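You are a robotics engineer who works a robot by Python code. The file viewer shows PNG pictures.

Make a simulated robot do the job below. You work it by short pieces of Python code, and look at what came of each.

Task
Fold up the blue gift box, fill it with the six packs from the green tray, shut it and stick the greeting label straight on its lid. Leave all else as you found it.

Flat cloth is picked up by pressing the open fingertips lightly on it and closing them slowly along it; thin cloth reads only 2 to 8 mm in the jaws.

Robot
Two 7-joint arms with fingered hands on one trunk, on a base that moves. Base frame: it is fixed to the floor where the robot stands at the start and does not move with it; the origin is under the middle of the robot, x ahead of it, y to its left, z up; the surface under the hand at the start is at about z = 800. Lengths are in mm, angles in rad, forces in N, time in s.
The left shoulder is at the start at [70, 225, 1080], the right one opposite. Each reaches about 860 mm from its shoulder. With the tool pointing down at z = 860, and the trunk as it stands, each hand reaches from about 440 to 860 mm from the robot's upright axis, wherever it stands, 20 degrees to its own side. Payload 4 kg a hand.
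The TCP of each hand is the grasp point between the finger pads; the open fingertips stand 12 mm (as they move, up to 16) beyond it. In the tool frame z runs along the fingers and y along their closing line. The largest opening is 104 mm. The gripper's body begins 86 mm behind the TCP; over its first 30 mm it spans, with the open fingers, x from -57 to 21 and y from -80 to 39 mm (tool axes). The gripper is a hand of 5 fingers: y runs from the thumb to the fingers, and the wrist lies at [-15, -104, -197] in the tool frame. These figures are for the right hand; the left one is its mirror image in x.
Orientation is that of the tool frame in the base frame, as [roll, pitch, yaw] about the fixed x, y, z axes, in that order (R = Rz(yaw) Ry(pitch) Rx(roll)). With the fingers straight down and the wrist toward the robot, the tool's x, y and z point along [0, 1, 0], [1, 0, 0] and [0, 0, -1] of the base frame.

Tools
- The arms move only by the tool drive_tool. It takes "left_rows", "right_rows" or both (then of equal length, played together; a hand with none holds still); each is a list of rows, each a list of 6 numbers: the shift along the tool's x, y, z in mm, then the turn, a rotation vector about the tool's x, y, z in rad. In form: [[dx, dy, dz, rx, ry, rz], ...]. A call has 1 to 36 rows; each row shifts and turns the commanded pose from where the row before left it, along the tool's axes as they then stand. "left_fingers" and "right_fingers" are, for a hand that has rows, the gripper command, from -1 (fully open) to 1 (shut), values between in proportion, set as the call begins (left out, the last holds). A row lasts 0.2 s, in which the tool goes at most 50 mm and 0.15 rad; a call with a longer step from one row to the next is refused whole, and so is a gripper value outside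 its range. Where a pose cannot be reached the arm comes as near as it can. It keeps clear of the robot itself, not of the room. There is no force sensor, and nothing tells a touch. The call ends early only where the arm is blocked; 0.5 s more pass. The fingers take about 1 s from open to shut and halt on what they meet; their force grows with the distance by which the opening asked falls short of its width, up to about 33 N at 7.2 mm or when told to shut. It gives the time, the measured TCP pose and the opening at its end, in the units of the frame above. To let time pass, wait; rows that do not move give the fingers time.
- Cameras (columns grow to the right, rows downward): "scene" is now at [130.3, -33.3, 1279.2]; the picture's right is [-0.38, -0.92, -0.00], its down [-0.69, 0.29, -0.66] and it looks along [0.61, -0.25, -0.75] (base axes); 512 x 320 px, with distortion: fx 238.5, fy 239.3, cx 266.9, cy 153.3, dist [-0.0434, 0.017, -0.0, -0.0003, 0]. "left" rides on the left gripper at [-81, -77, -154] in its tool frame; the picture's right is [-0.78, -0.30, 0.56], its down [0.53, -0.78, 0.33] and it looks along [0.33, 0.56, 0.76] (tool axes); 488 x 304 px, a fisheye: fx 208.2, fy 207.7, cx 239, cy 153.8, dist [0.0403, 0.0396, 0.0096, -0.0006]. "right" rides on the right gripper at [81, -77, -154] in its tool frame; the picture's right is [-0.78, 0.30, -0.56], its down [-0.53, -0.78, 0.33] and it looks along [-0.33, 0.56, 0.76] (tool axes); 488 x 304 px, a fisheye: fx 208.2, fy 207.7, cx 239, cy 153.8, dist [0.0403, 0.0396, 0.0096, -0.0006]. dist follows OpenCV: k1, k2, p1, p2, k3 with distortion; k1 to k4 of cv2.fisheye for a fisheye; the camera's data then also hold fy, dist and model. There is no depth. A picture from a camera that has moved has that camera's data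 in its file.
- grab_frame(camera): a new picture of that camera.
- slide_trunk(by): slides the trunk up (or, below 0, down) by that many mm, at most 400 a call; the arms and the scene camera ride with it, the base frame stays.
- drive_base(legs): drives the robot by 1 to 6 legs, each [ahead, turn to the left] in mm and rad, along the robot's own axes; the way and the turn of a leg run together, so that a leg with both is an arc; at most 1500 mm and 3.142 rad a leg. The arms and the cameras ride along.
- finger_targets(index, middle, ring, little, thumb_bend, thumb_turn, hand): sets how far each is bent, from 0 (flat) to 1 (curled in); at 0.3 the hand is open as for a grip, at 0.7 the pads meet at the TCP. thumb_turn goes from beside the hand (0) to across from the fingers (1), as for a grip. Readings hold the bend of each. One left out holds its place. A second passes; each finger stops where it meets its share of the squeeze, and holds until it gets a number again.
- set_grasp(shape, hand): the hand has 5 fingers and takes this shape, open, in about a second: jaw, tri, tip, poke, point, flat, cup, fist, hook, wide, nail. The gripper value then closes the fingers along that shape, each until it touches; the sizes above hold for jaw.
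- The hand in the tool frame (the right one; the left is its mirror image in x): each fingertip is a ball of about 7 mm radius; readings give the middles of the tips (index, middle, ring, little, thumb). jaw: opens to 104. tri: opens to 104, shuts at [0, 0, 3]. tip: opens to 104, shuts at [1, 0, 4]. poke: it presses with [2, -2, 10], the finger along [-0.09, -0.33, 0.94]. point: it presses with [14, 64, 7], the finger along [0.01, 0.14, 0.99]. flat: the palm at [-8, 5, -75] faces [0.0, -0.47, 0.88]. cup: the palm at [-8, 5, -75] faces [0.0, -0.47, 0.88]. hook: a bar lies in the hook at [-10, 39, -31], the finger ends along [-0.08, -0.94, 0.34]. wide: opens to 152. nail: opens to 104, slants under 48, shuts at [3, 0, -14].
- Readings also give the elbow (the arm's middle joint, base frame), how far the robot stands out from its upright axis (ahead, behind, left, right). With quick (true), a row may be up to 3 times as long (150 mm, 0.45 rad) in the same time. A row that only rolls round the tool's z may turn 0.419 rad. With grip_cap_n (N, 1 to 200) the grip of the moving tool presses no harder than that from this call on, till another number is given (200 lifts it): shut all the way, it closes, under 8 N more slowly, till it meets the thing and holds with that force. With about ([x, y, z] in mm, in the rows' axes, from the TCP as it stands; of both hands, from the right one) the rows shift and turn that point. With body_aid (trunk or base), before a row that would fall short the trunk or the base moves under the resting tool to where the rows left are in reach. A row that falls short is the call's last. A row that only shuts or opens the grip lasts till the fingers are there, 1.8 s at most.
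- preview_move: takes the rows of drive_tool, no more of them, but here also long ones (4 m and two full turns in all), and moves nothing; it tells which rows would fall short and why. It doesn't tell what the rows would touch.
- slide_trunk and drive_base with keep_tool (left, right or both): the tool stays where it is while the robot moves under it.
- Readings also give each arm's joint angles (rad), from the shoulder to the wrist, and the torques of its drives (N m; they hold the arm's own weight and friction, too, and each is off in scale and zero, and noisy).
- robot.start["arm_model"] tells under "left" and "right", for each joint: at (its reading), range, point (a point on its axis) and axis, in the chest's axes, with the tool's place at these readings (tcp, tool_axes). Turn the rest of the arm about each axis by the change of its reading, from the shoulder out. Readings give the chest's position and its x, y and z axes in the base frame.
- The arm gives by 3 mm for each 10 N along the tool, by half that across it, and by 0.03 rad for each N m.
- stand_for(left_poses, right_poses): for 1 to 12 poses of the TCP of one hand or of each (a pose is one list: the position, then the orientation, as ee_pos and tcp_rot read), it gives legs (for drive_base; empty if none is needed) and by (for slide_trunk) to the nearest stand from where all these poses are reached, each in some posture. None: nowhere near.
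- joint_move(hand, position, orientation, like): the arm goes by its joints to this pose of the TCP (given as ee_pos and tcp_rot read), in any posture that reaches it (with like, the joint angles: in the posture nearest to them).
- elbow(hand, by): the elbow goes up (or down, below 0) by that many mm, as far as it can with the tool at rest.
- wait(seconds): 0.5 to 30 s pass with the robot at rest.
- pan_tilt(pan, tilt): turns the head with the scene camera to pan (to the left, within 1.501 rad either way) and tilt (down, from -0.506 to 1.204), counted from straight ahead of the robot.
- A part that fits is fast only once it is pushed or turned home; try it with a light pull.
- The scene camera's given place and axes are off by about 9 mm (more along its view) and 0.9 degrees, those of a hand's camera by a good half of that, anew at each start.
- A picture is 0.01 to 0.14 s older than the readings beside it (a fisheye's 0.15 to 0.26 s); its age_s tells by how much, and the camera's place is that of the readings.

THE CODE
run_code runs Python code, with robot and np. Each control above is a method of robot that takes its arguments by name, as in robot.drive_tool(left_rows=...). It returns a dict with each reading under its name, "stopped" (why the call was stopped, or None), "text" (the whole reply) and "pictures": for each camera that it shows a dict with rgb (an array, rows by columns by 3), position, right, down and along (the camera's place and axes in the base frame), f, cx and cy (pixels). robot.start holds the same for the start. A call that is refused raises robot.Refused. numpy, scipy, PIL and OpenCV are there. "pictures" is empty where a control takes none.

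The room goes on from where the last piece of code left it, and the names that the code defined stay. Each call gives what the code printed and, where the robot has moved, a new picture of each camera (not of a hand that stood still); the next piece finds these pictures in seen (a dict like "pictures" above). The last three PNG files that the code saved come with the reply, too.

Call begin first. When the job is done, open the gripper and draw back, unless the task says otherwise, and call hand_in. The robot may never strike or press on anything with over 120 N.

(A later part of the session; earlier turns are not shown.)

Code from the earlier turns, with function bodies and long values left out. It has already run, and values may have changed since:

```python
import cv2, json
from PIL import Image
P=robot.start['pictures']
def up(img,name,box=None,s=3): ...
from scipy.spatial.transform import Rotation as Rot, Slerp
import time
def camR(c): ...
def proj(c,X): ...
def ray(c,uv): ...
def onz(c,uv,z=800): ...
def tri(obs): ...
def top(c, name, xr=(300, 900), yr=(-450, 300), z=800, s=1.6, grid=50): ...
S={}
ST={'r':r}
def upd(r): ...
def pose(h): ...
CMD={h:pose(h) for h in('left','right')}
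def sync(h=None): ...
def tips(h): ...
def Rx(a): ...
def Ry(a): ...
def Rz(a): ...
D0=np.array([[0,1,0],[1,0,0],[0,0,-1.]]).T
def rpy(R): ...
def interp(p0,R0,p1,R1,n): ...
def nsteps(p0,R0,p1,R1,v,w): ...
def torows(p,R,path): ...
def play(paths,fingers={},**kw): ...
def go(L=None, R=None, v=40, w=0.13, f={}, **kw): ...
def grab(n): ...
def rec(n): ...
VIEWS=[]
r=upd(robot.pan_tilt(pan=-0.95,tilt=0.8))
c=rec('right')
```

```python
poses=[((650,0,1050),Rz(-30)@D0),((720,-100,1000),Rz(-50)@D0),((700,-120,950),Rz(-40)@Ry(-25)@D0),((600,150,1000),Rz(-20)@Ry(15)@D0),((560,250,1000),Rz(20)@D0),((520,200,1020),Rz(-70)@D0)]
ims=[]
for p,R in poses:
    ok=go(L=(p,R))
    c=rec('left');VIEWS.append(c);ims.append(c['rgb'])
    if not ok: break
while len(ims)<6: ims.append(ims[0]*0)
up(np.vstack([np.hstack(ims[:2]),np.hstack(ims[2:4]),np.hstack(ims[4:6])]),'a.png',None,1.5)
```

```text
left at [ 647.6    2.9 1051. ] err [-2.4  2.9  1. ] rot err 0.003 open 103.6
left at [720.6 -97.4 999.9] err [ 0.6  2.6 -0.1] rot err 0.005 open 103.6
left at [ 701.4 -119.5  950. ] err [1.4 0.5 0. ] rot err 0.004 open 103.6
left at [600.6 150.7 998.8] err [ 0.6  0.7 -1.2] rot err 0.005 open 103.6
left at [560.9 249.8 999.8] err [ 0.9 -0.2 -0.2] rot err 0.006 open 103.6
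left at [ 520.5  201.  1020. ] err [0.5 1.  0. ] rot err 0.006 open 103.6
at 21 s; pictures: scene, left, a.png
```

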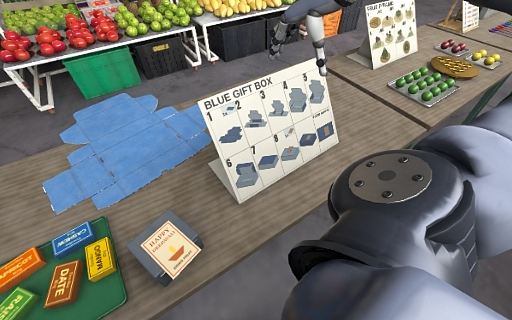

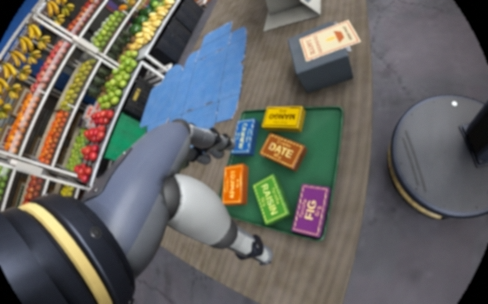

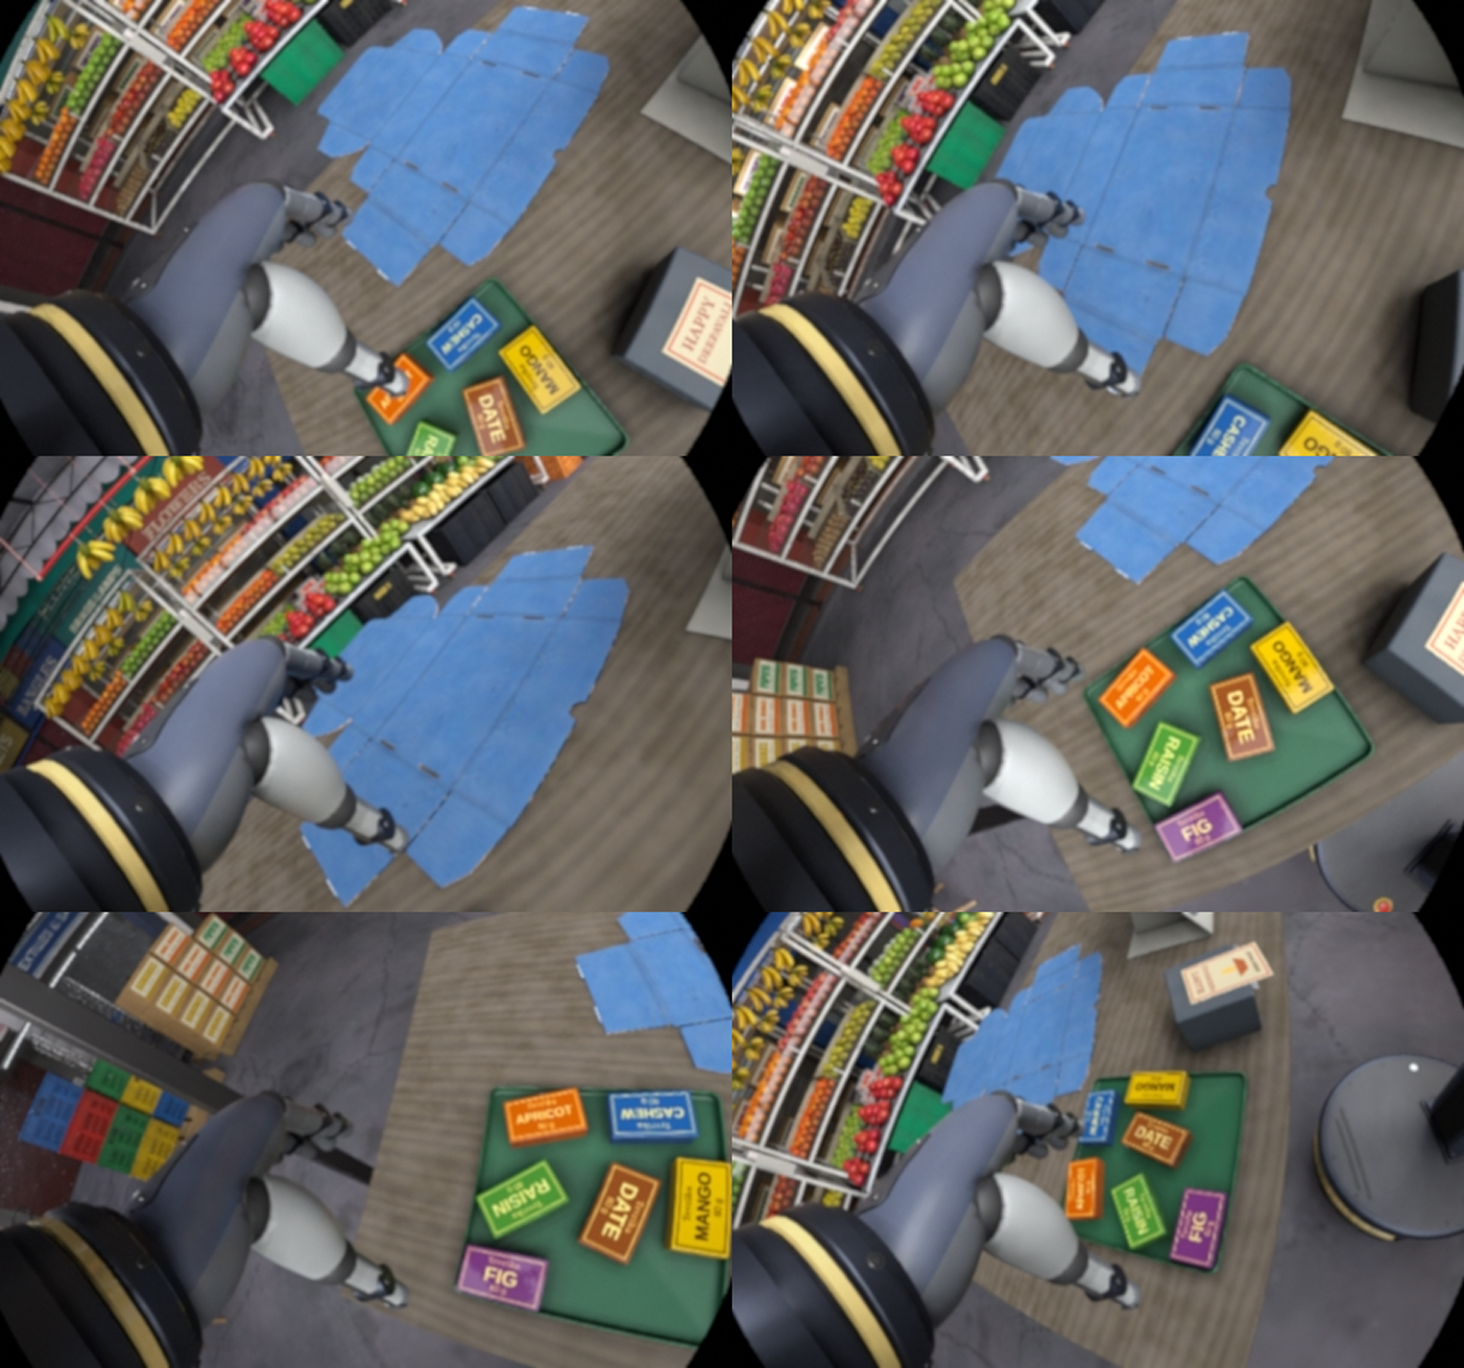

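```python
go(L=((480,400,1100),D0))
for p,t in [(-0.3,0.8),(0.1,0.9),(-0.3,0.5)]:
    upd(robot.pan_tilt(pan=p,tilt=t)); VIEWS.append(rec('scene'))
upd(robot.pan_tilt(pan=-0.3,tilt=0.8))
poses=[((550,-250,1170),Rz(20)@D0),((600,-100,1100),Rz(40)@D0),((560,50,1050),Rz(70)@D0),((620,20,1020),Rz(30)@Ry(-10)@D0),((700,-150,1050),Rz(20)@Ry(-20)@D0),((560,-100,1120),Rz(0)@Ry(15)@D0)]
ims=[]
for p,R in poses:
    ok=go(R=(p,R))
    c=rec('right');VIEWS.append(c);ims.append(c['rgb']); print(ST['r']['right_elbow'])
    if not ok: break
while len(ims)<6: ims.append(ims[0]*0)
up(np.vstack([np.hstack(ims[:2]),np.hstack(ims[2:4]),np.hstack(ims[4:6])]),'a.png',None,1.5)
```

```text
left at [ 482.1  401.2 1099.5] err [ 2.1  1.2 -0.5] rot err 0.006 open 103.6
right at [ 548.2 -252.  1170.1] err [-1.8 -2.   0.1] rot err 0.006 open 103.5
[189.4, -450.0, 1408.1]
right at [ 597.4 -100.7 1103.6] err [-2.6 -0.7  3.6] rot err 0.005 open 103.5
[309.6, -390.1, 1356.1]
right at [ 587.4  -60.6 1089.7] err [  27.4 -110.6   39.7] rot err 0.385 open 103.5
[332.5, -393.2, 1307.5]
right at [ 630.5 -110.9 1059.7] err [  10.5 -130.9   39.7] rot err 0.381 open 103.5
[326.3, -391.6, 1320.2]
right at [ 644.2 -298.3 1089.8] err [ -55.8 -148.3   39.8] rot err 0.379 open 103.5
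[236.1, -488.1, 1311.3]
right at [ 530.2 -199.4 1157.7] err [-29.8 -99.4  37.7] rot err 0.389 open 103.5
[255.4, -411.8, 1395.1]
at 39 s; pictures: scene, right, left, a.png
```

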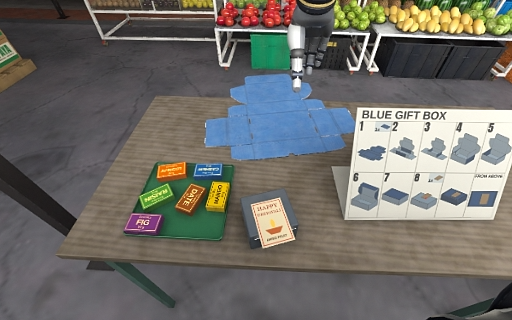

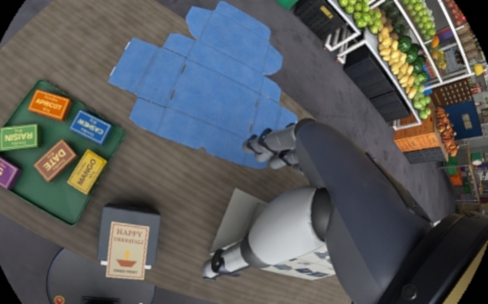

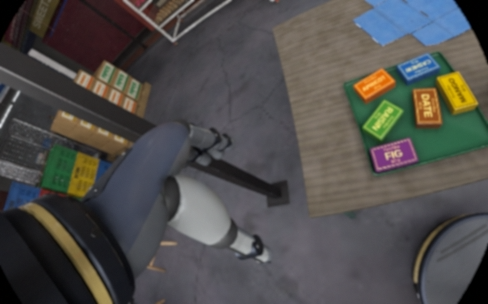

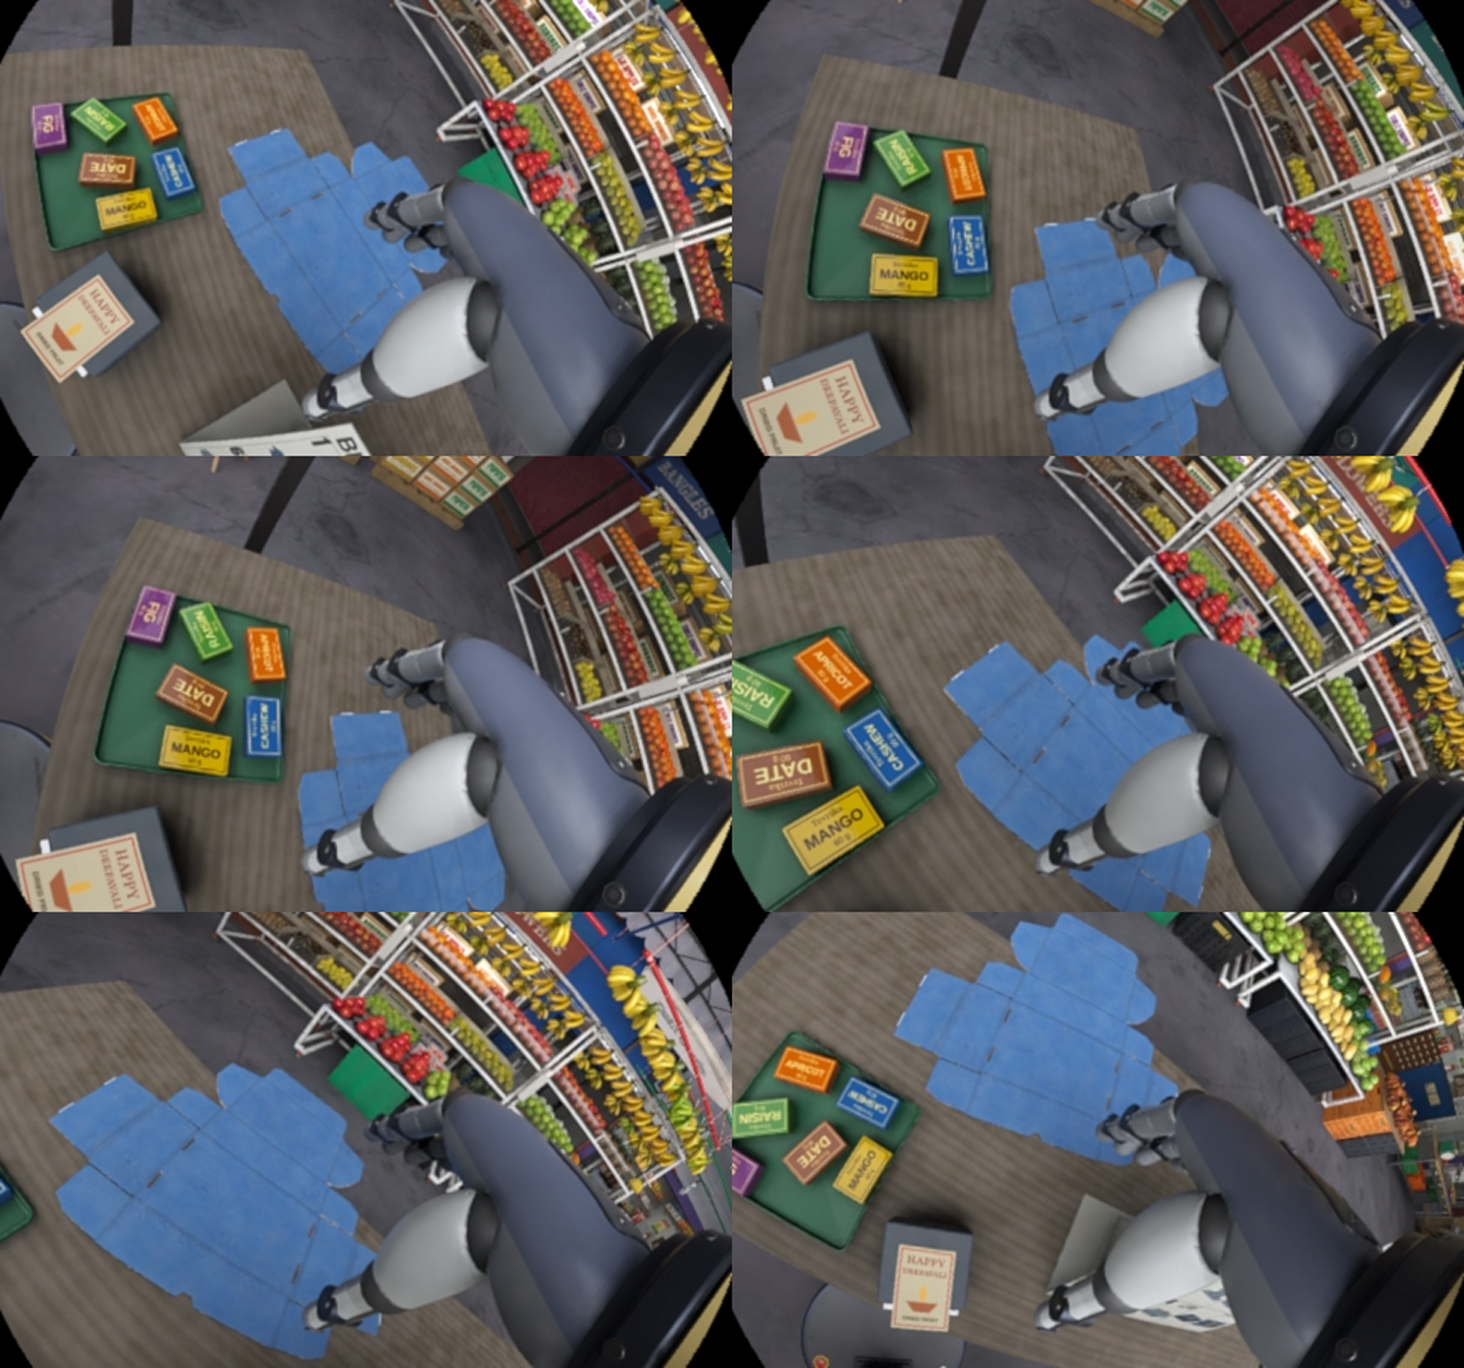

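```python
sync()
print(ST['r']['text'][:200]); print(ST['r'].keys())
p,R=CMD['right']
path=interp(p,R,np.array([560,150,1050.]),Rz(70)@D0,12)
pv=robot.preview_move(right_rows=torows(p,R,path)); print(pv)
path=interp(p,R,p+[0,0,20],R,2)
pv=robot.preview_move(right_rows=torows(p,R,path)); print(pv)
```

```text
t: 39.2
left_ee_pos: [481.4, 400.9, 1099.3]
left_tcp_rot: [3.139, -0.003, 1.572]
left_opening: 103.6
left_shape: jaw
left_bend: [0.3, 0.3, 0.3, 0.3, 0.3, 0.97]
left_fingertips: [[-6.5, 57.2, 2.6], [11
dict_keys(['stopped', 'text', 't', 'left_ee_pos', 'left_tcp_rot', 'left_opening', 'left_shape', 'left_bend', 'left_fingertips', 'left_joint angles', 'left_joint torques', 'left_elbow', 'right_ee_pos', 'right_tcp_rot', 'right_opening', 'right_shape', 'right_bend', 'right_fingertips', 'right_joint angles', 'right_joint torques', 'right_elbow', "right joints allow a turn about the tool's z of", 'trunk travel left (down, up)', 'robot x, y, heading', 'stands out', 'chest position', 'chest axes', 'head pan, tilt', 'pictures'])
{'stopped': None, 'text': 'right hand would fall short: row 5, 6, 7, 8, 9, 10, 11, 12 (row 5: joint 1, 2 at its end (1 is at the shoulder); short by 24.0 mm and 0.087 rad; another posture of the arm reaches the last pose; with body_aid the robot looks for a place from which the rows are in reach)\nright fingertips at the last pose, as now bent (base frame): [[572.0, 207.0, 1047.0], [589.0, 202.0, 1046.0], [605.0, 196.0, 1050.0], [618.0, 189.0, 1069.0], [539.0, 95.0, 1049.0]]', 'right hand would fall short': 'row 5, 6, 7, 8, 9, 10, 11, 12 (row 5: joint 1, 2 at its end (1 is at the shoulder); short by 24.0 mm and 0.087 rad; another posture of the arm reaches the last pose; with body_aid the robot looks for a place from which the rows are in reach)', 'right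 fingertips at the last pose, as now bent (base frame)': [[572.0, 207.0, 1047.0], [589.0, 202.0, 1046.0], [605.0, 196.0, 1050.0], [618.0, 189.0, 1069.0], [539.0, 95.0, 1049.0]], 'pictures': {}}
{'stopped': None, 'text': 'every row is in reach\nright fingertips at the last pose, as now bent (base frame): [[585.0, -214.0, 1162.0], [579.0, -230.0, 1160.0], [574.0, -246.0, 1164.0], [571.0, -261.0, 1183.0], [478.0, -178.0, 1193.0]]', 'every row is in reach': '', 'right fingertips at the last pose, as now bent (base frame)': [[585.0, -214.0, 1162.0], [579.0, -230.0, 1160.0], [574.0, -246.0, 1164.0], [571.0, -261.0, 1183.0], [478.0, -178.0, 1193.0]], 'pictures': {}}
at 39 s; pictures: scene
```

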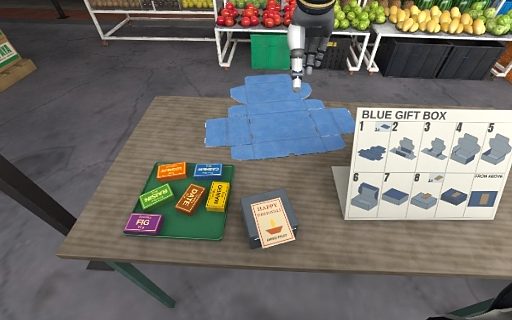

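```python
from scipy.optimize import least_squares
sift=cv2.SIFT_create(nfeatures=3000,contrastThreshold=0.02)
def handmask(n,shape):
    m=np.full(shape[:2],255,np.uint8)
    if n=='left': cv2.fillPoly(m,[np.array([[0,190],[80,180],[150,115],[240,115],[245,170],[235,200],[285,245],[280,275],[200,260],[140,304],[0,304]])],0)
    if n=='right': cv2.fillPoly(m,[np.array([[488,190],[400,180],[330,115],[240,115],[235,170],[250,200],[195,255],[200,290],[290,280],[330,304],[488,304]])],0)
    return m
FE=[]
for c in VIEWS:
    g=cv2.cvtColor(cv2.resize(c['rgb'],None,fx=2,fy=2,interpolation=cv2.INTER_CUBIC),cv2.COLOR_RGB2GRAY)
    m=handmask(c['name'],c['rgb'].shape)
    k,d=sift.detectAndCompute(g,cv2.resize(m,None,fx=2,fy=2))
    uv=(np.array([x.pt for x in k])-0.25+0.5)/2-0.5
    xr=(250,1150);yr=(-650,350);s=1.3;z=825
    t=top(c,None,xr,yr,z,s,0); cm=dict(c);cm['rgb']=m; mt=cv2.erode(top(cm,None,xr,yr,z,s,0),np.ones((15,15)))
    k2,d2=sift.detectAndCompute(cv2.cvtColor(t,cv2.COLOR_RGB2GRAY),mt)
    q=np.array([x.pt for x in k2])-0.25; X=np.c_[xr[1]-q[:,1]/s,yr[1]-q[:,0]/s,np.full(len(q),z)]
    FE.append([(uv,d),(proj(c,X),d2)])
bf=cv2.BFMatcher()
def camv(c,uv): return ray(c,uv)@camR(c)
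M=[]
for i in range(len(VIEWS)):
    for j in range(i+1,len(VIEWS)):
        ci,cj=VIEWS[i],VIEWS[j]
        b=cj['position']-ci['position']
        if np.linalg.norm(b)<60: continue
        for t in(0,1):
            ms=[m[0] for m in bf.knnMatch(FE[i][t][1],FE[j][t][1],k=2) if m[0].distance<0.7*m[1].distance]
            if len(ms)<5: continue
            ui=FE[i][t][0][[m.queryIdx for m in ms]];uj=FE[j][t][0][[m.trainIdx for m in ms]]
            vi,vj=ray(ci,ui),ray(cj,uj)
            e=np.cross(vi,vj)@b/np.sqrt(np.sum(np.cross(vi,b)**2,1)+np.sum(np.cross(vj,b)**2,1))
            ok=np.abs(e)<0.03
            if ok.sum()>=4: M.append((i,j,vi[ok]@camR(ci),vj[ok]@camR(cj)))
print(len(M),sum(len(m[2]) for m in M))
names=['scene','left','right']
def res(x,prior=True):
    C=[]
    for n,c in enumerate(VIEWS):
        k=names.index(c['name']);a=x[6*k:6*k+6];R=camR(c);e=x[18+6*n:24+6*n]
        C.append((c['position']+R@a[3:]+e[3:],R@Rot.from_rotvec((a[:3]+e[:3])/1000).as_matrix()))
    out=[]
    for i,j,a,b_ in M:
        vi=a@C[i][1].T;vj=b_@C[j][1].T;b=C[j][0]-C[i][0]
        out.append(np.cross(vi,vj)@b/np.sqrt(np.sum(np.cross(vi,b)**2,1)+np.sum(np.cross(vj,b)**2,1))*220/0.4)
    out=np.concatenate(out)
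    if not prior: return out
    out=np.sign(out)*np.sqrt(np.log1p(out**2))
    return np.r_[out,x[:18]/np.tile([10,10,10,5,5,5],3),x[18:]/np.tile([0.7,0.7,0.7,.3,.3,.3],len(VIEWS))]
t0=time.time()
x0=np.zeros(18+6*len(VIEWS))
s1=least_squares(lambda y:res(np.r_[y,x0[18:]],False),x0[:18],loss='soft_l1',f_scale=2)
sol=least_squares(res,np.r_[s1.x,x0[18:]],max_nfev=15)
print(s1.x.reshape(3,6));print(sol.x[:18].reshape(3,6),np.median(np.abs(res(x0,False)))*.4,np.median(np.abs(res(sol.x,False)))*.4,time.time()-t0)
print(np.sqrt(np.diag(np.linalg.inv(sol.jac.T@sol.jac)))[:18].reshape(3,6))
print(sol.x[18:].reshape(-1,6))
```

```text
478 32293
[[-15.9  -5.4 -17.9  -2.8   1.7   5.4]
 [  0.7   3.7   2.8  -3.1  -2.6  -8.6]
 [  7.7  -6.8  -5.3   6.3  -5.7  10.1]]
[[-16.1  -3.2 -16.9  -3.2   4.3   8.1]
 [  3.1   5.2   3.4  -1.1  -1.9  -5.4]
 [  6.   -4.5  -4.3   3.8  -4.2  14.4]] 1.2537261424758932 0.11523800228941579 108.61282706260681
[[0.5 0.4 0.5 0.2 0.4 0.3]
 [0.5 0.5 0.5 0.3 0.3 0.4]
 [0.5 0.4 0.5 0.3 0.3 0.4]]
[[ 0.1 -0.3 -0.  -0.2  0.   0.1]
 [-0.1 -0.7 -0.1 -0.1  1.2  0.1]
 [-2.1  1.3  1.1 -0.1  0.7  0.1]
 [-0.2 -0.3 -0.3  0.3 -0.1  0.1]
 [ 0.7  0.4 -0.2 -0.7  0.  -0. ]
 [-0.   0.4  0.2  0.3  0.  -0.1]
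 [-0.6 -0.3 -0.3  0.2 -0.4  0. ]
 [ 0.3 -0.3 -0.1  0.3 -0.1 -0.1]
 [-0.1  0.   0.4  0.6 -0.6 -0.8]
 [-0.6  3.2  1.   0.3 -0.5 -0.1]
 [-1.5  2.7  0.7 -0.3  0.7 -0.2]
 [ 5.  -7.1 -2.2 -1.4 -1.9 -0.7]
 [-0.7 -0.4 -1.4 -0.6  0.9  1.2]
 [ 0.1  0.4  0.4  0.5  0.1  0.4]
 [ 0.1 -0.2  0.3 -0.3 -0.1 -0.1]
 [ 0.2  0.  -0.1 -0.4 -0.1  0.1]
 [-0.4  0.3  0.4  0.4 -0.2  0. ]
 [-1.9 -0.8  1.2 -2.  -0.5  1. ]
 [-2.5 -2.1 -0.2  1.4  0.5 -0.1]
 [-2.8  0.1  0.9  1.7 -0.2 -1.3]
 [-2.2 -1.1  0.3  0.6  0.5 -0.3]
 [-0.8  0.7  1.4 -0.8 -1.  -0.1]
 [10.   4.3 -3.4  0.2  1.1  0.7]]
at 39 s; pictures: none, as the robot has not moved
```

```python
CAL={n:sol.x[6*k:6*k+6].copy() for k,n in enumerate(names)}
def cal(c,e=np.zeros(6)):
    c=dict(c);a=CAL[c['name']];R=camR(c)
    c['raw']=(c['position'].copy(),R)
    c['position']=c['position']+R@a[3:]+e[3:];R=R@Rot.from_rotvec((a[:3]+e[:3])/1000).as_matrix()
    c['right'],c['down'],c['along']=R.T; return c
CV=[cal(c,sol.x[18+6*n:24+6*n]) for n,c in enumerate(VIEWS)]
def see(n): return cal(rec(n))
def show(c,name,box=None,s=3,pts=None,lines=None,ticks=True,rad=2):
    img=c['rgb'];box=box or (0,0,img.shape[1],img.shape[0])
    box=(max(0,int(box[0])),max(0,int(box[1])),min(img.shape[1],int(box[2])),min(img.shape[0],int(box[3])))
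    im=cv2.resize(img[box[1]:box[3],box[0]:box[2]],None,fx=s,fy=s,interpolation=cv2.INTER_CUBIC)
    T=lambda uv:np.round((uv-box[:2]+0.5)*s-0.5).astype(int)
    if lines is not None:
        for Ln in lines:
            Ln=np.asarray(Ln,float); Q=np.concatenate([np.linspace(a,b,8) for a,b in zip(Ln[:-1],Ln[1:])]);uv=proj(c,Q)
            if (uv>-5000).all(): cv2.polylines(im,[T(uv)],False,(255,255,0),1,cv2.LINE_AA)
    if pts is not None:
        for uv in proj(c,np.asarray(pts,float).reshape(-1,3)): cv2.circle(im,tuple(int(x) for x in T(uv)),rad,(255,0,0),-1 if rad<4 else 1)
    if ticks:
        st=10 if s>=5 else 20
        for u in range(-(-box[0]//st)*st,box[2],st):
            x=int((u-box[0]+.5)*s);cv2.line(im,(x,0),(x,6),(0,255,0),1);cv2.putText(im,str(u),(x-12,18),0,0.4,(0,255,0),1)
        for u in range(-(-box[1]//st)*st,box[3],st):
            x=int((u-box[1]+.5)*s);cv2.line(im,(0,x),(6,x),(0,255,0),1);cv2.putText(im,str(u),(8,x+4),0,0.4,(0,255,0),1)
    if name: Image.fromarray(im).save(name)
    return im
def save(name,*ims):
    h=max(i.shape[0] for i in ims)
    Image.fromarray(np.hstack([np.pad(i,((0,h-i.shape[0]),(0,4),(0,0))) for i in ims])).save(name)
cl,cr,cs=see('left'),see('right'),see('scene')
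save('a.png',show(cl,None,(170,110,300,290),5,tips('left')),show(cr,None,(190,110,320,290),5,tips('right')))
top(CV[7],'b.png',(580,1250),(-650,60),802,s=1.7)
top(CV[13],'c.png',(580,1250),(-650,60),802,s=1.7)
```

```text
at 39 s; pictures: a.png, b.png, c.png
```

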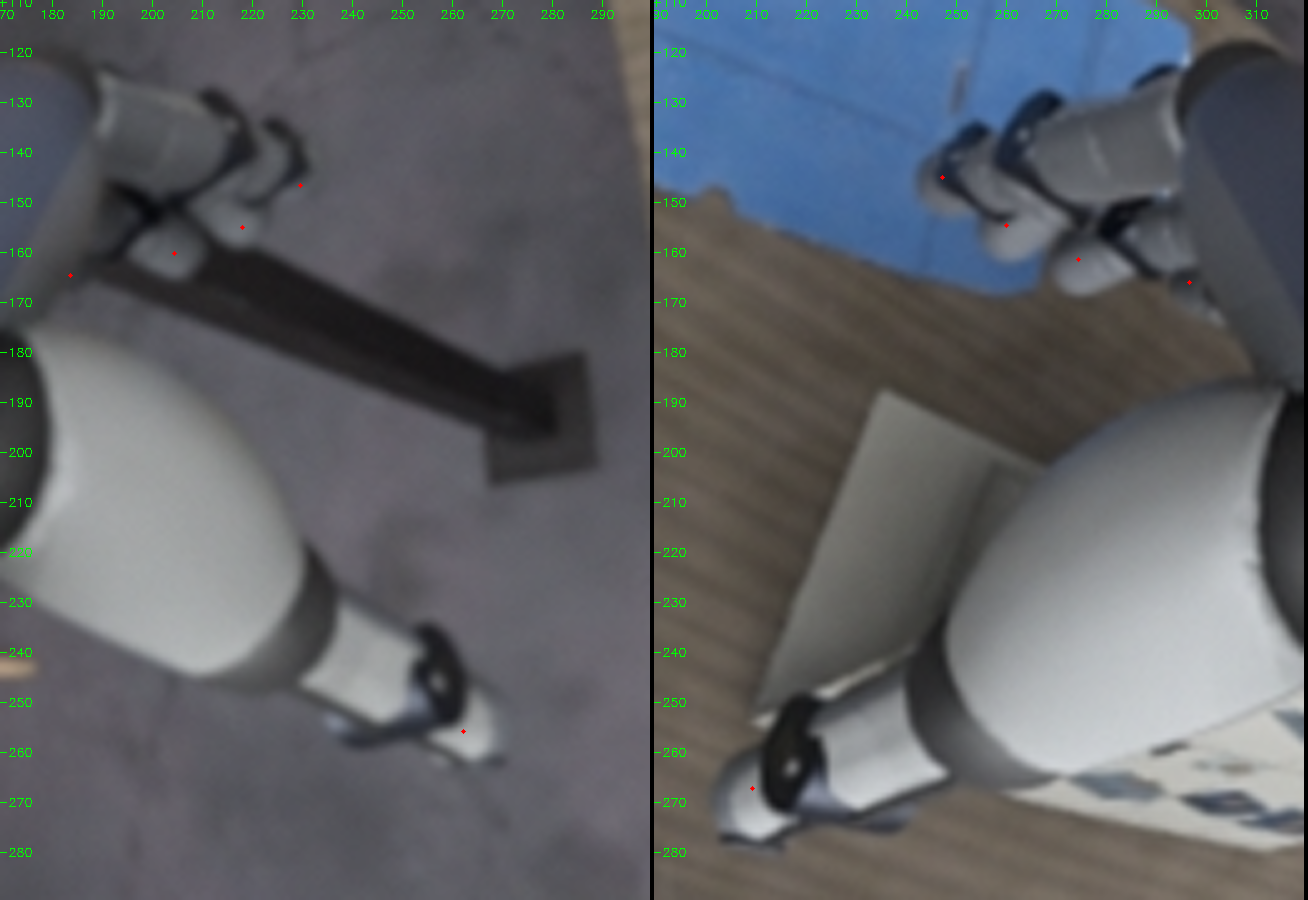

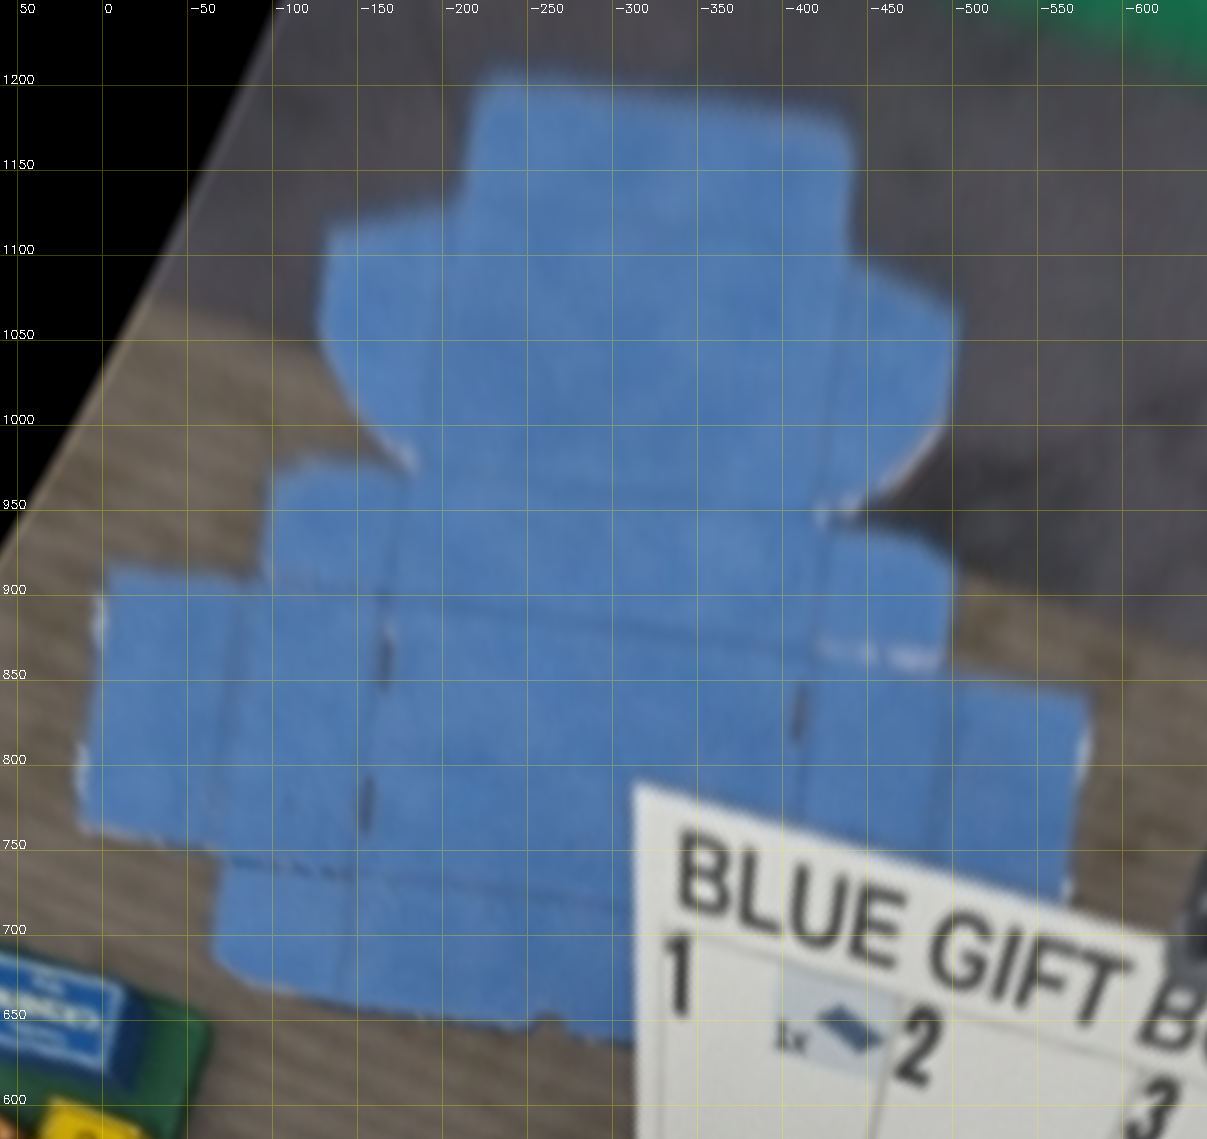

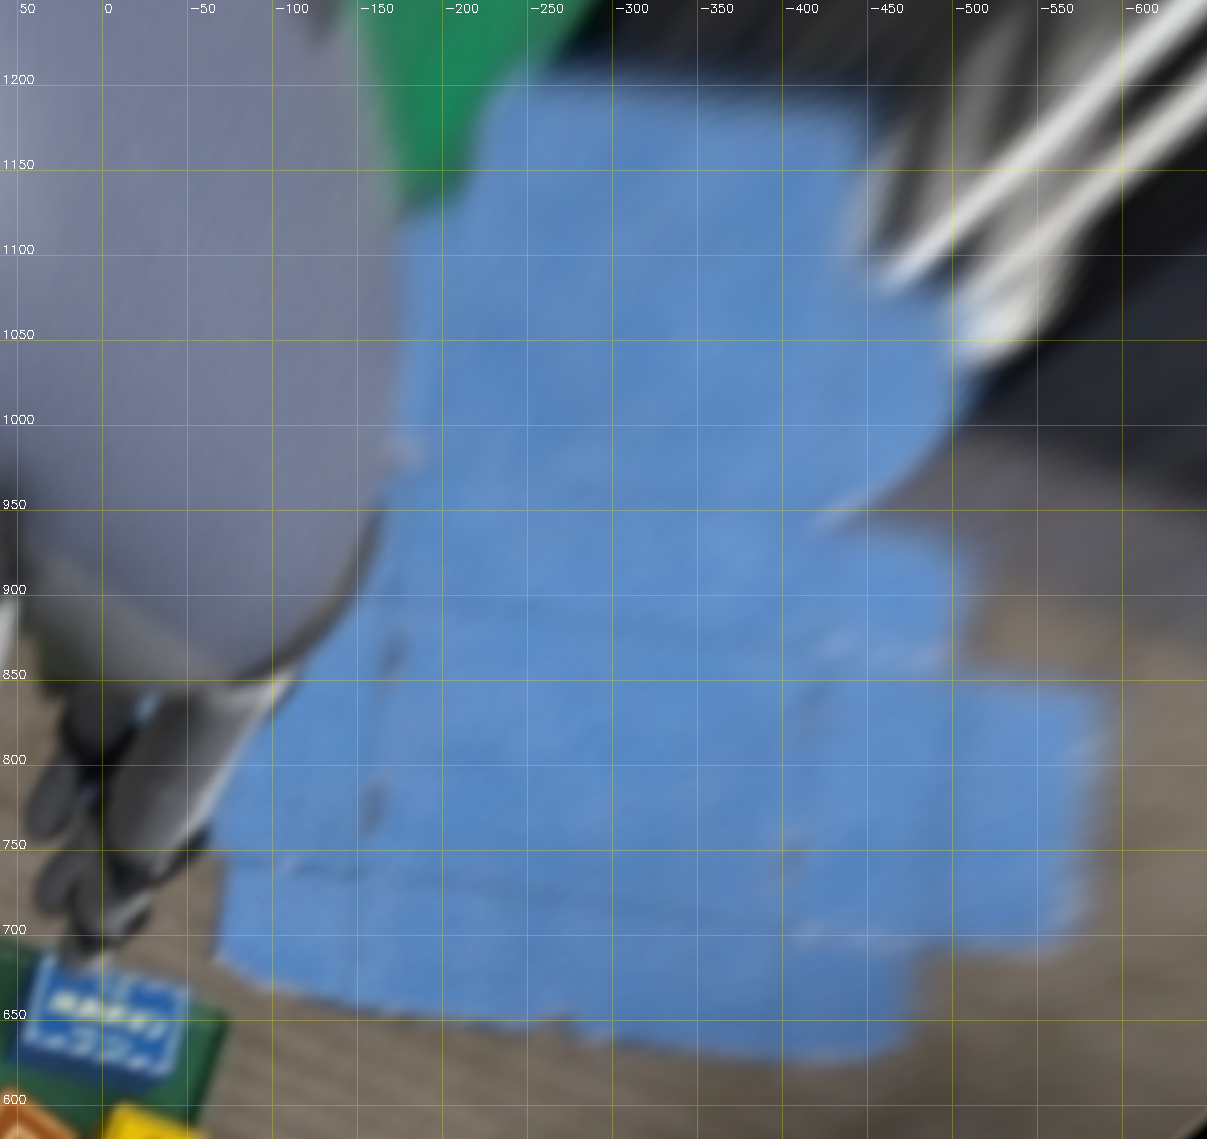

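```python
def rect(c,O,ex,ey,ar,br,s=2,grid=50,name=None):
    # plane picture: right = ex, up = ey
    A,B=np.meshgrid(np.arange(ar[0],ar[1],1/s),np.arange(br[1],br[0],-1/s))
    uv=proj(c,np.asarray(O)+A[...,None]*np.asarray(ex)+B[...,None]*np.asarray(ey)).astype(np.float32)
    im=cv2.remap(c['rgb'],uv[...,0],uv[...,1],cv2.INTER_CUBIC)
    if grid:
        ov=im.copy();tx=[]
        for x in range(int(np.ceil(ar[0]/grid)*grid),int(ar[1]),grid):
            r=int(round((x-ar[0])*s)); cv2.line(ov,(r,0),(r,im.shape[0]),(255,255,0),1); tx.append((str(x),(r+2,12)))
        for y in range(int(np.ceil(br[0]/grid)*grid),int(br[1]),grid):
            r=int(round((br[1]-y)*s)); cv2.line(ov,(0,r),(im.shape[1],r),(255,255,0),1); tx.append((str(y),(2,r-2)))
        im=cv2.addWeighted(im,0.8,ov,0.2,0)
        for t,p in tx: cv2.putText(im,t,p,0,0.4,(255,255,255),1)
    if name: Image.fromarray(im).save(name)
    return im
for i,c in enumerate(CV): print(i,c['name'],c['position'])
a=-7.5
O=np.array([799,-279,803.]);ex=Rz(a)@[0,-1,0];ey=Rz(a)@[1,0,0]
rect(CV[0],O,ex,ey,(-320,320),(-190,430),2,50,'a.png')
rect(CV[9],O,ex,ey,(-320,320),(-190,430),2,50,'b.png')
rect(CV[21],O,ex,ey,(-320,320),(-190,430),2,50,'c.png')
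```

```text
0 scene [ 133.3  -31.2 1270.4]
1 right [ 337.9 -356.6 1208.8]
2 left [ 531.   -29.8 1230. ]
3 scene [ 112.1  -73.  1279.4]
4 scene [ 136.    39.6 1279.3]
5 scene [ 153.8  -34.8 1310.3]
6 scene [ 106.5  -73.9 1394.8]
7 right [ 263.9 -405.5 1319. ]
8 left [ 540.7  -30.3 1210.3]
9 left [ 607.3  -92.1 1159.5]
10 left [ 542.1  -94.5 1061.2]
11 left [ 539.9   83.3 1173.9]
12 left [ 515.1  146.1 1160.5]
13 left [ 416.9  247.2 1179.5]
14 scene [ 138.7  -24.5 1395.5]
15 scene [ 134.1   11.4 1386.8]
16 scene [ 153.9  -28.9 1425.8]
17 right [ 461.2 -202.6 1317.8]
18 right [ 501.4  -82.4 1249.6]
19 right [ 486.9  -57.  1236.2]
20 right [ 530.8  -47.9 1193. ]
21 right [ 534.6 -219.  1205.6]
22 right [ 534.6 -119.8 1316.8]
at 39 s; pictures: a.png, b.png, c.png
```

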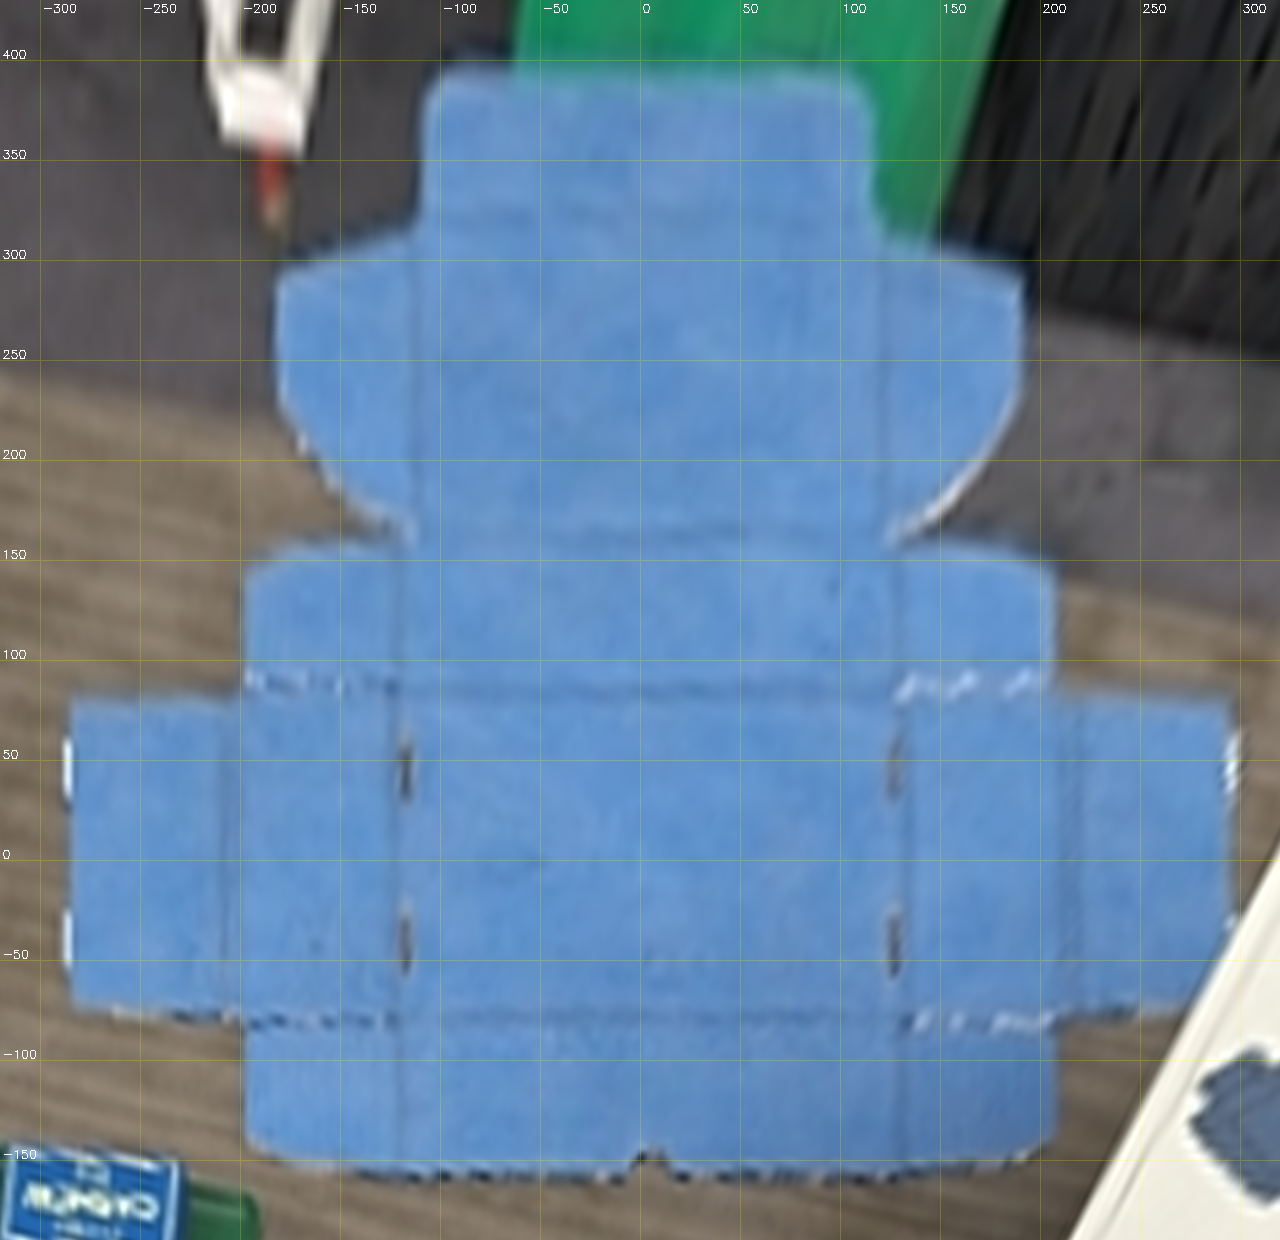

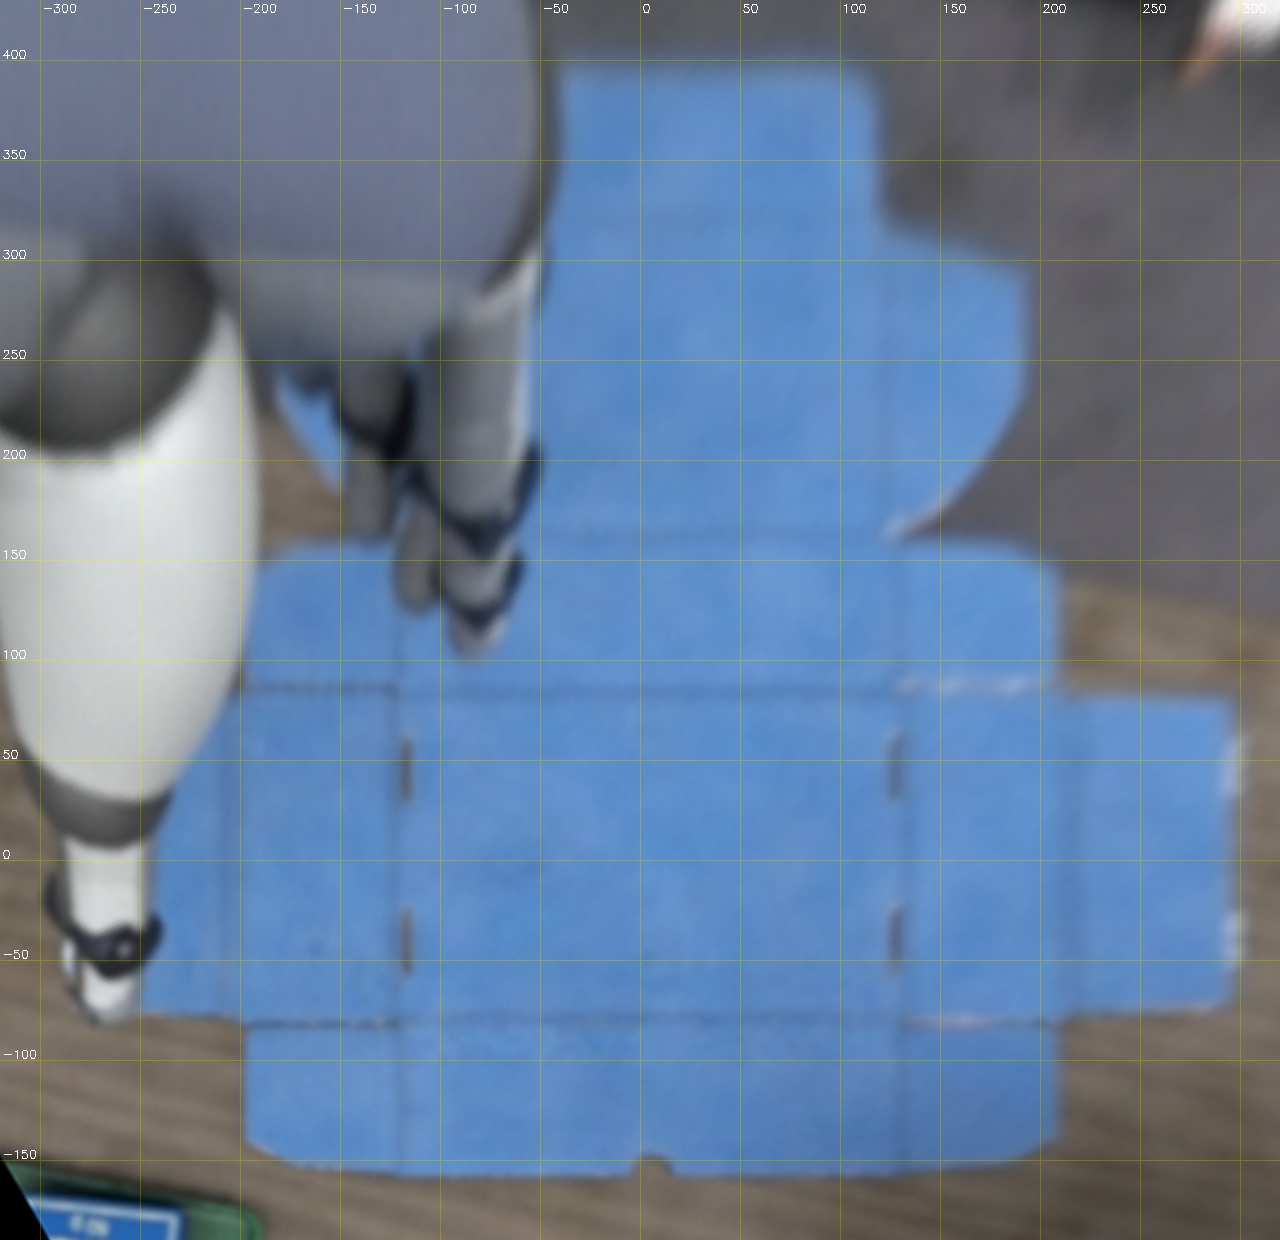

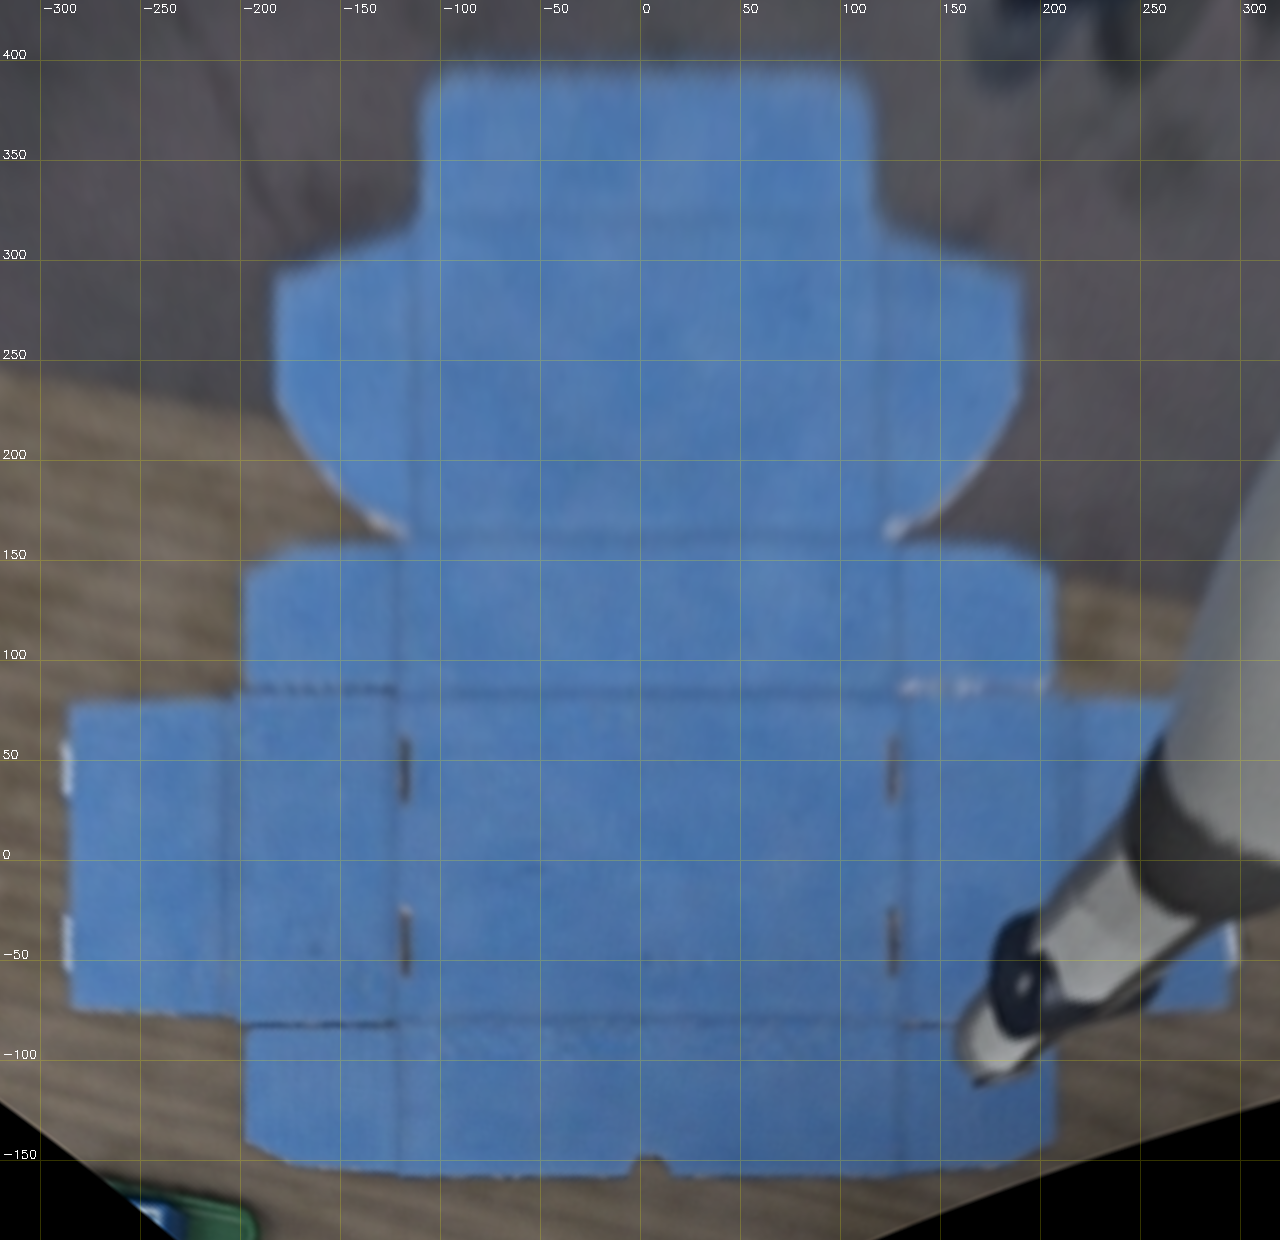

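```python
def play(paths,fingers={},check=True,tol=8,**kw):
    n=len(next(iter(paths.values())))
    for i in range(0,n,36):
        a={}
        for h,pa in paths.items(): a[h+'_rows']=torows(*CMD[h],pa[i:i+36])
        if check:
            pv=robot.preview_move(**a)
            if 'would fall short' in pv['text']:
                print('NOT MOVED:',[l for l in pv['text'].split('\n') if 'fall short' in l]); return False
        a.update(kw)
        for h in paths:
            if h in fingers and i==0: a[h+'_fingers']=fingers[h]
        r=upd(robot.drive_tool(**a))
        bad=bool(r.get('stopped'))
        ex=[l for l in r['text'].split('\n') if not l.startswith(('t:','left_','right_','trunk travel','robot x','stands out','chest ','head pan')) and 'joints allow' not in l]
        if ex: print('TEXT:',ex)
        for h,pa in paths.items():
            CMD[h]=pa[i:i+36][-1]; p,Q=pose(h)
            if np.linalg.norm(p-CMD[h][0])>tol or np.linalg.norm(Rot.from_matrix(Q.T@CMD[h][1]).as_rotvec())>0.06: bad=True; print('OFF',h,p-CMD[h][0])
        if bad:
            for h in paths: sync(h)
            return False
    return True
go(L=((480,330,1100),Rz(-100)@D0))
upd(robot.pan_tilt(pan=0,tilt=1.2))
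cl,cs=see('left'),see('scene')
show(cl,'a.png',None,2.5);show(cs,'b.png',None,2.5)
print(ST['r']['text'])
```

```text
left at [ 479.   329.6 1102.5] err [-1.  -0.4  2.5] rot err 0.003 open 103.6
t: 43.8
left_ee_pos: [478.8, 331.5, 1100.9]
left_tcp_rot: [3.139, 0.0, -0.173]
left_opening: 103.6
left_shape: jaw
left_bend: [0.3, 0.3, 0.3, 0.3, 0.3, 0.97]
left_fingertips: [[-6.5, 57.2, 2.6], [11.4, 58.8, 4.6], [28.0, 60.6, -0.1], [43.3, 57.0, -19.0], [0.1, -58.6, 1.6]]
left_joint angles: [1.278, 1.058, -0.831, 1.494, 2.04, -1.843, -1.159]
left_joint torques: [13.1, 3.64, 6.19, 1.86, 0.64, 0.26, 0.2]
left_elbow: [240.2, 508.0, 1161.7]
right_ee_pos: [530.0, -199.6, 1155.5]
right_tcp_rot: [-2.881, -0.001, 1.187]
right_opening: 103.5
right_shape: jaw
right_bend: [0.3, 0.3, 0.3, 0.3, 0.3, 0.97]
right_fingertips: [[6.4, 58.1, 2.9], [-11.4, 59.1, 4.3], [-28.1, 59.6, 0.1], [-43.3, 56.8, -18.2], [0.0, -58.8, 1.8]]
right_joint angles: [-0.721, 2.482, 0.951, 1.737, 1.827, -1.337, 1.281]
right_joint torques: [17.06, 3.02, 7.21, -3.02, -0.48, 0.08, 0.13]
right_elbow: [256.6, -413.1, 1395.0]
trunk travel left (down, up): [-695.0, 245.0]
robot x, y, heading: [-0.6, 0.9, -0.003]
stands out: [607.0, 270.0, 577.0, 494.0]
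chest position: [0.5, -0.3, 1200.4]
chest axes: [[1.0, 0.0, -0.0002], [0.0, 1.0, -0.0001], [0.0002, 0.0001, 1.0]]
head pan, tilt: [0.0, 1.201]
at 44 s; pictures: scene, left, a.png, b.png
```

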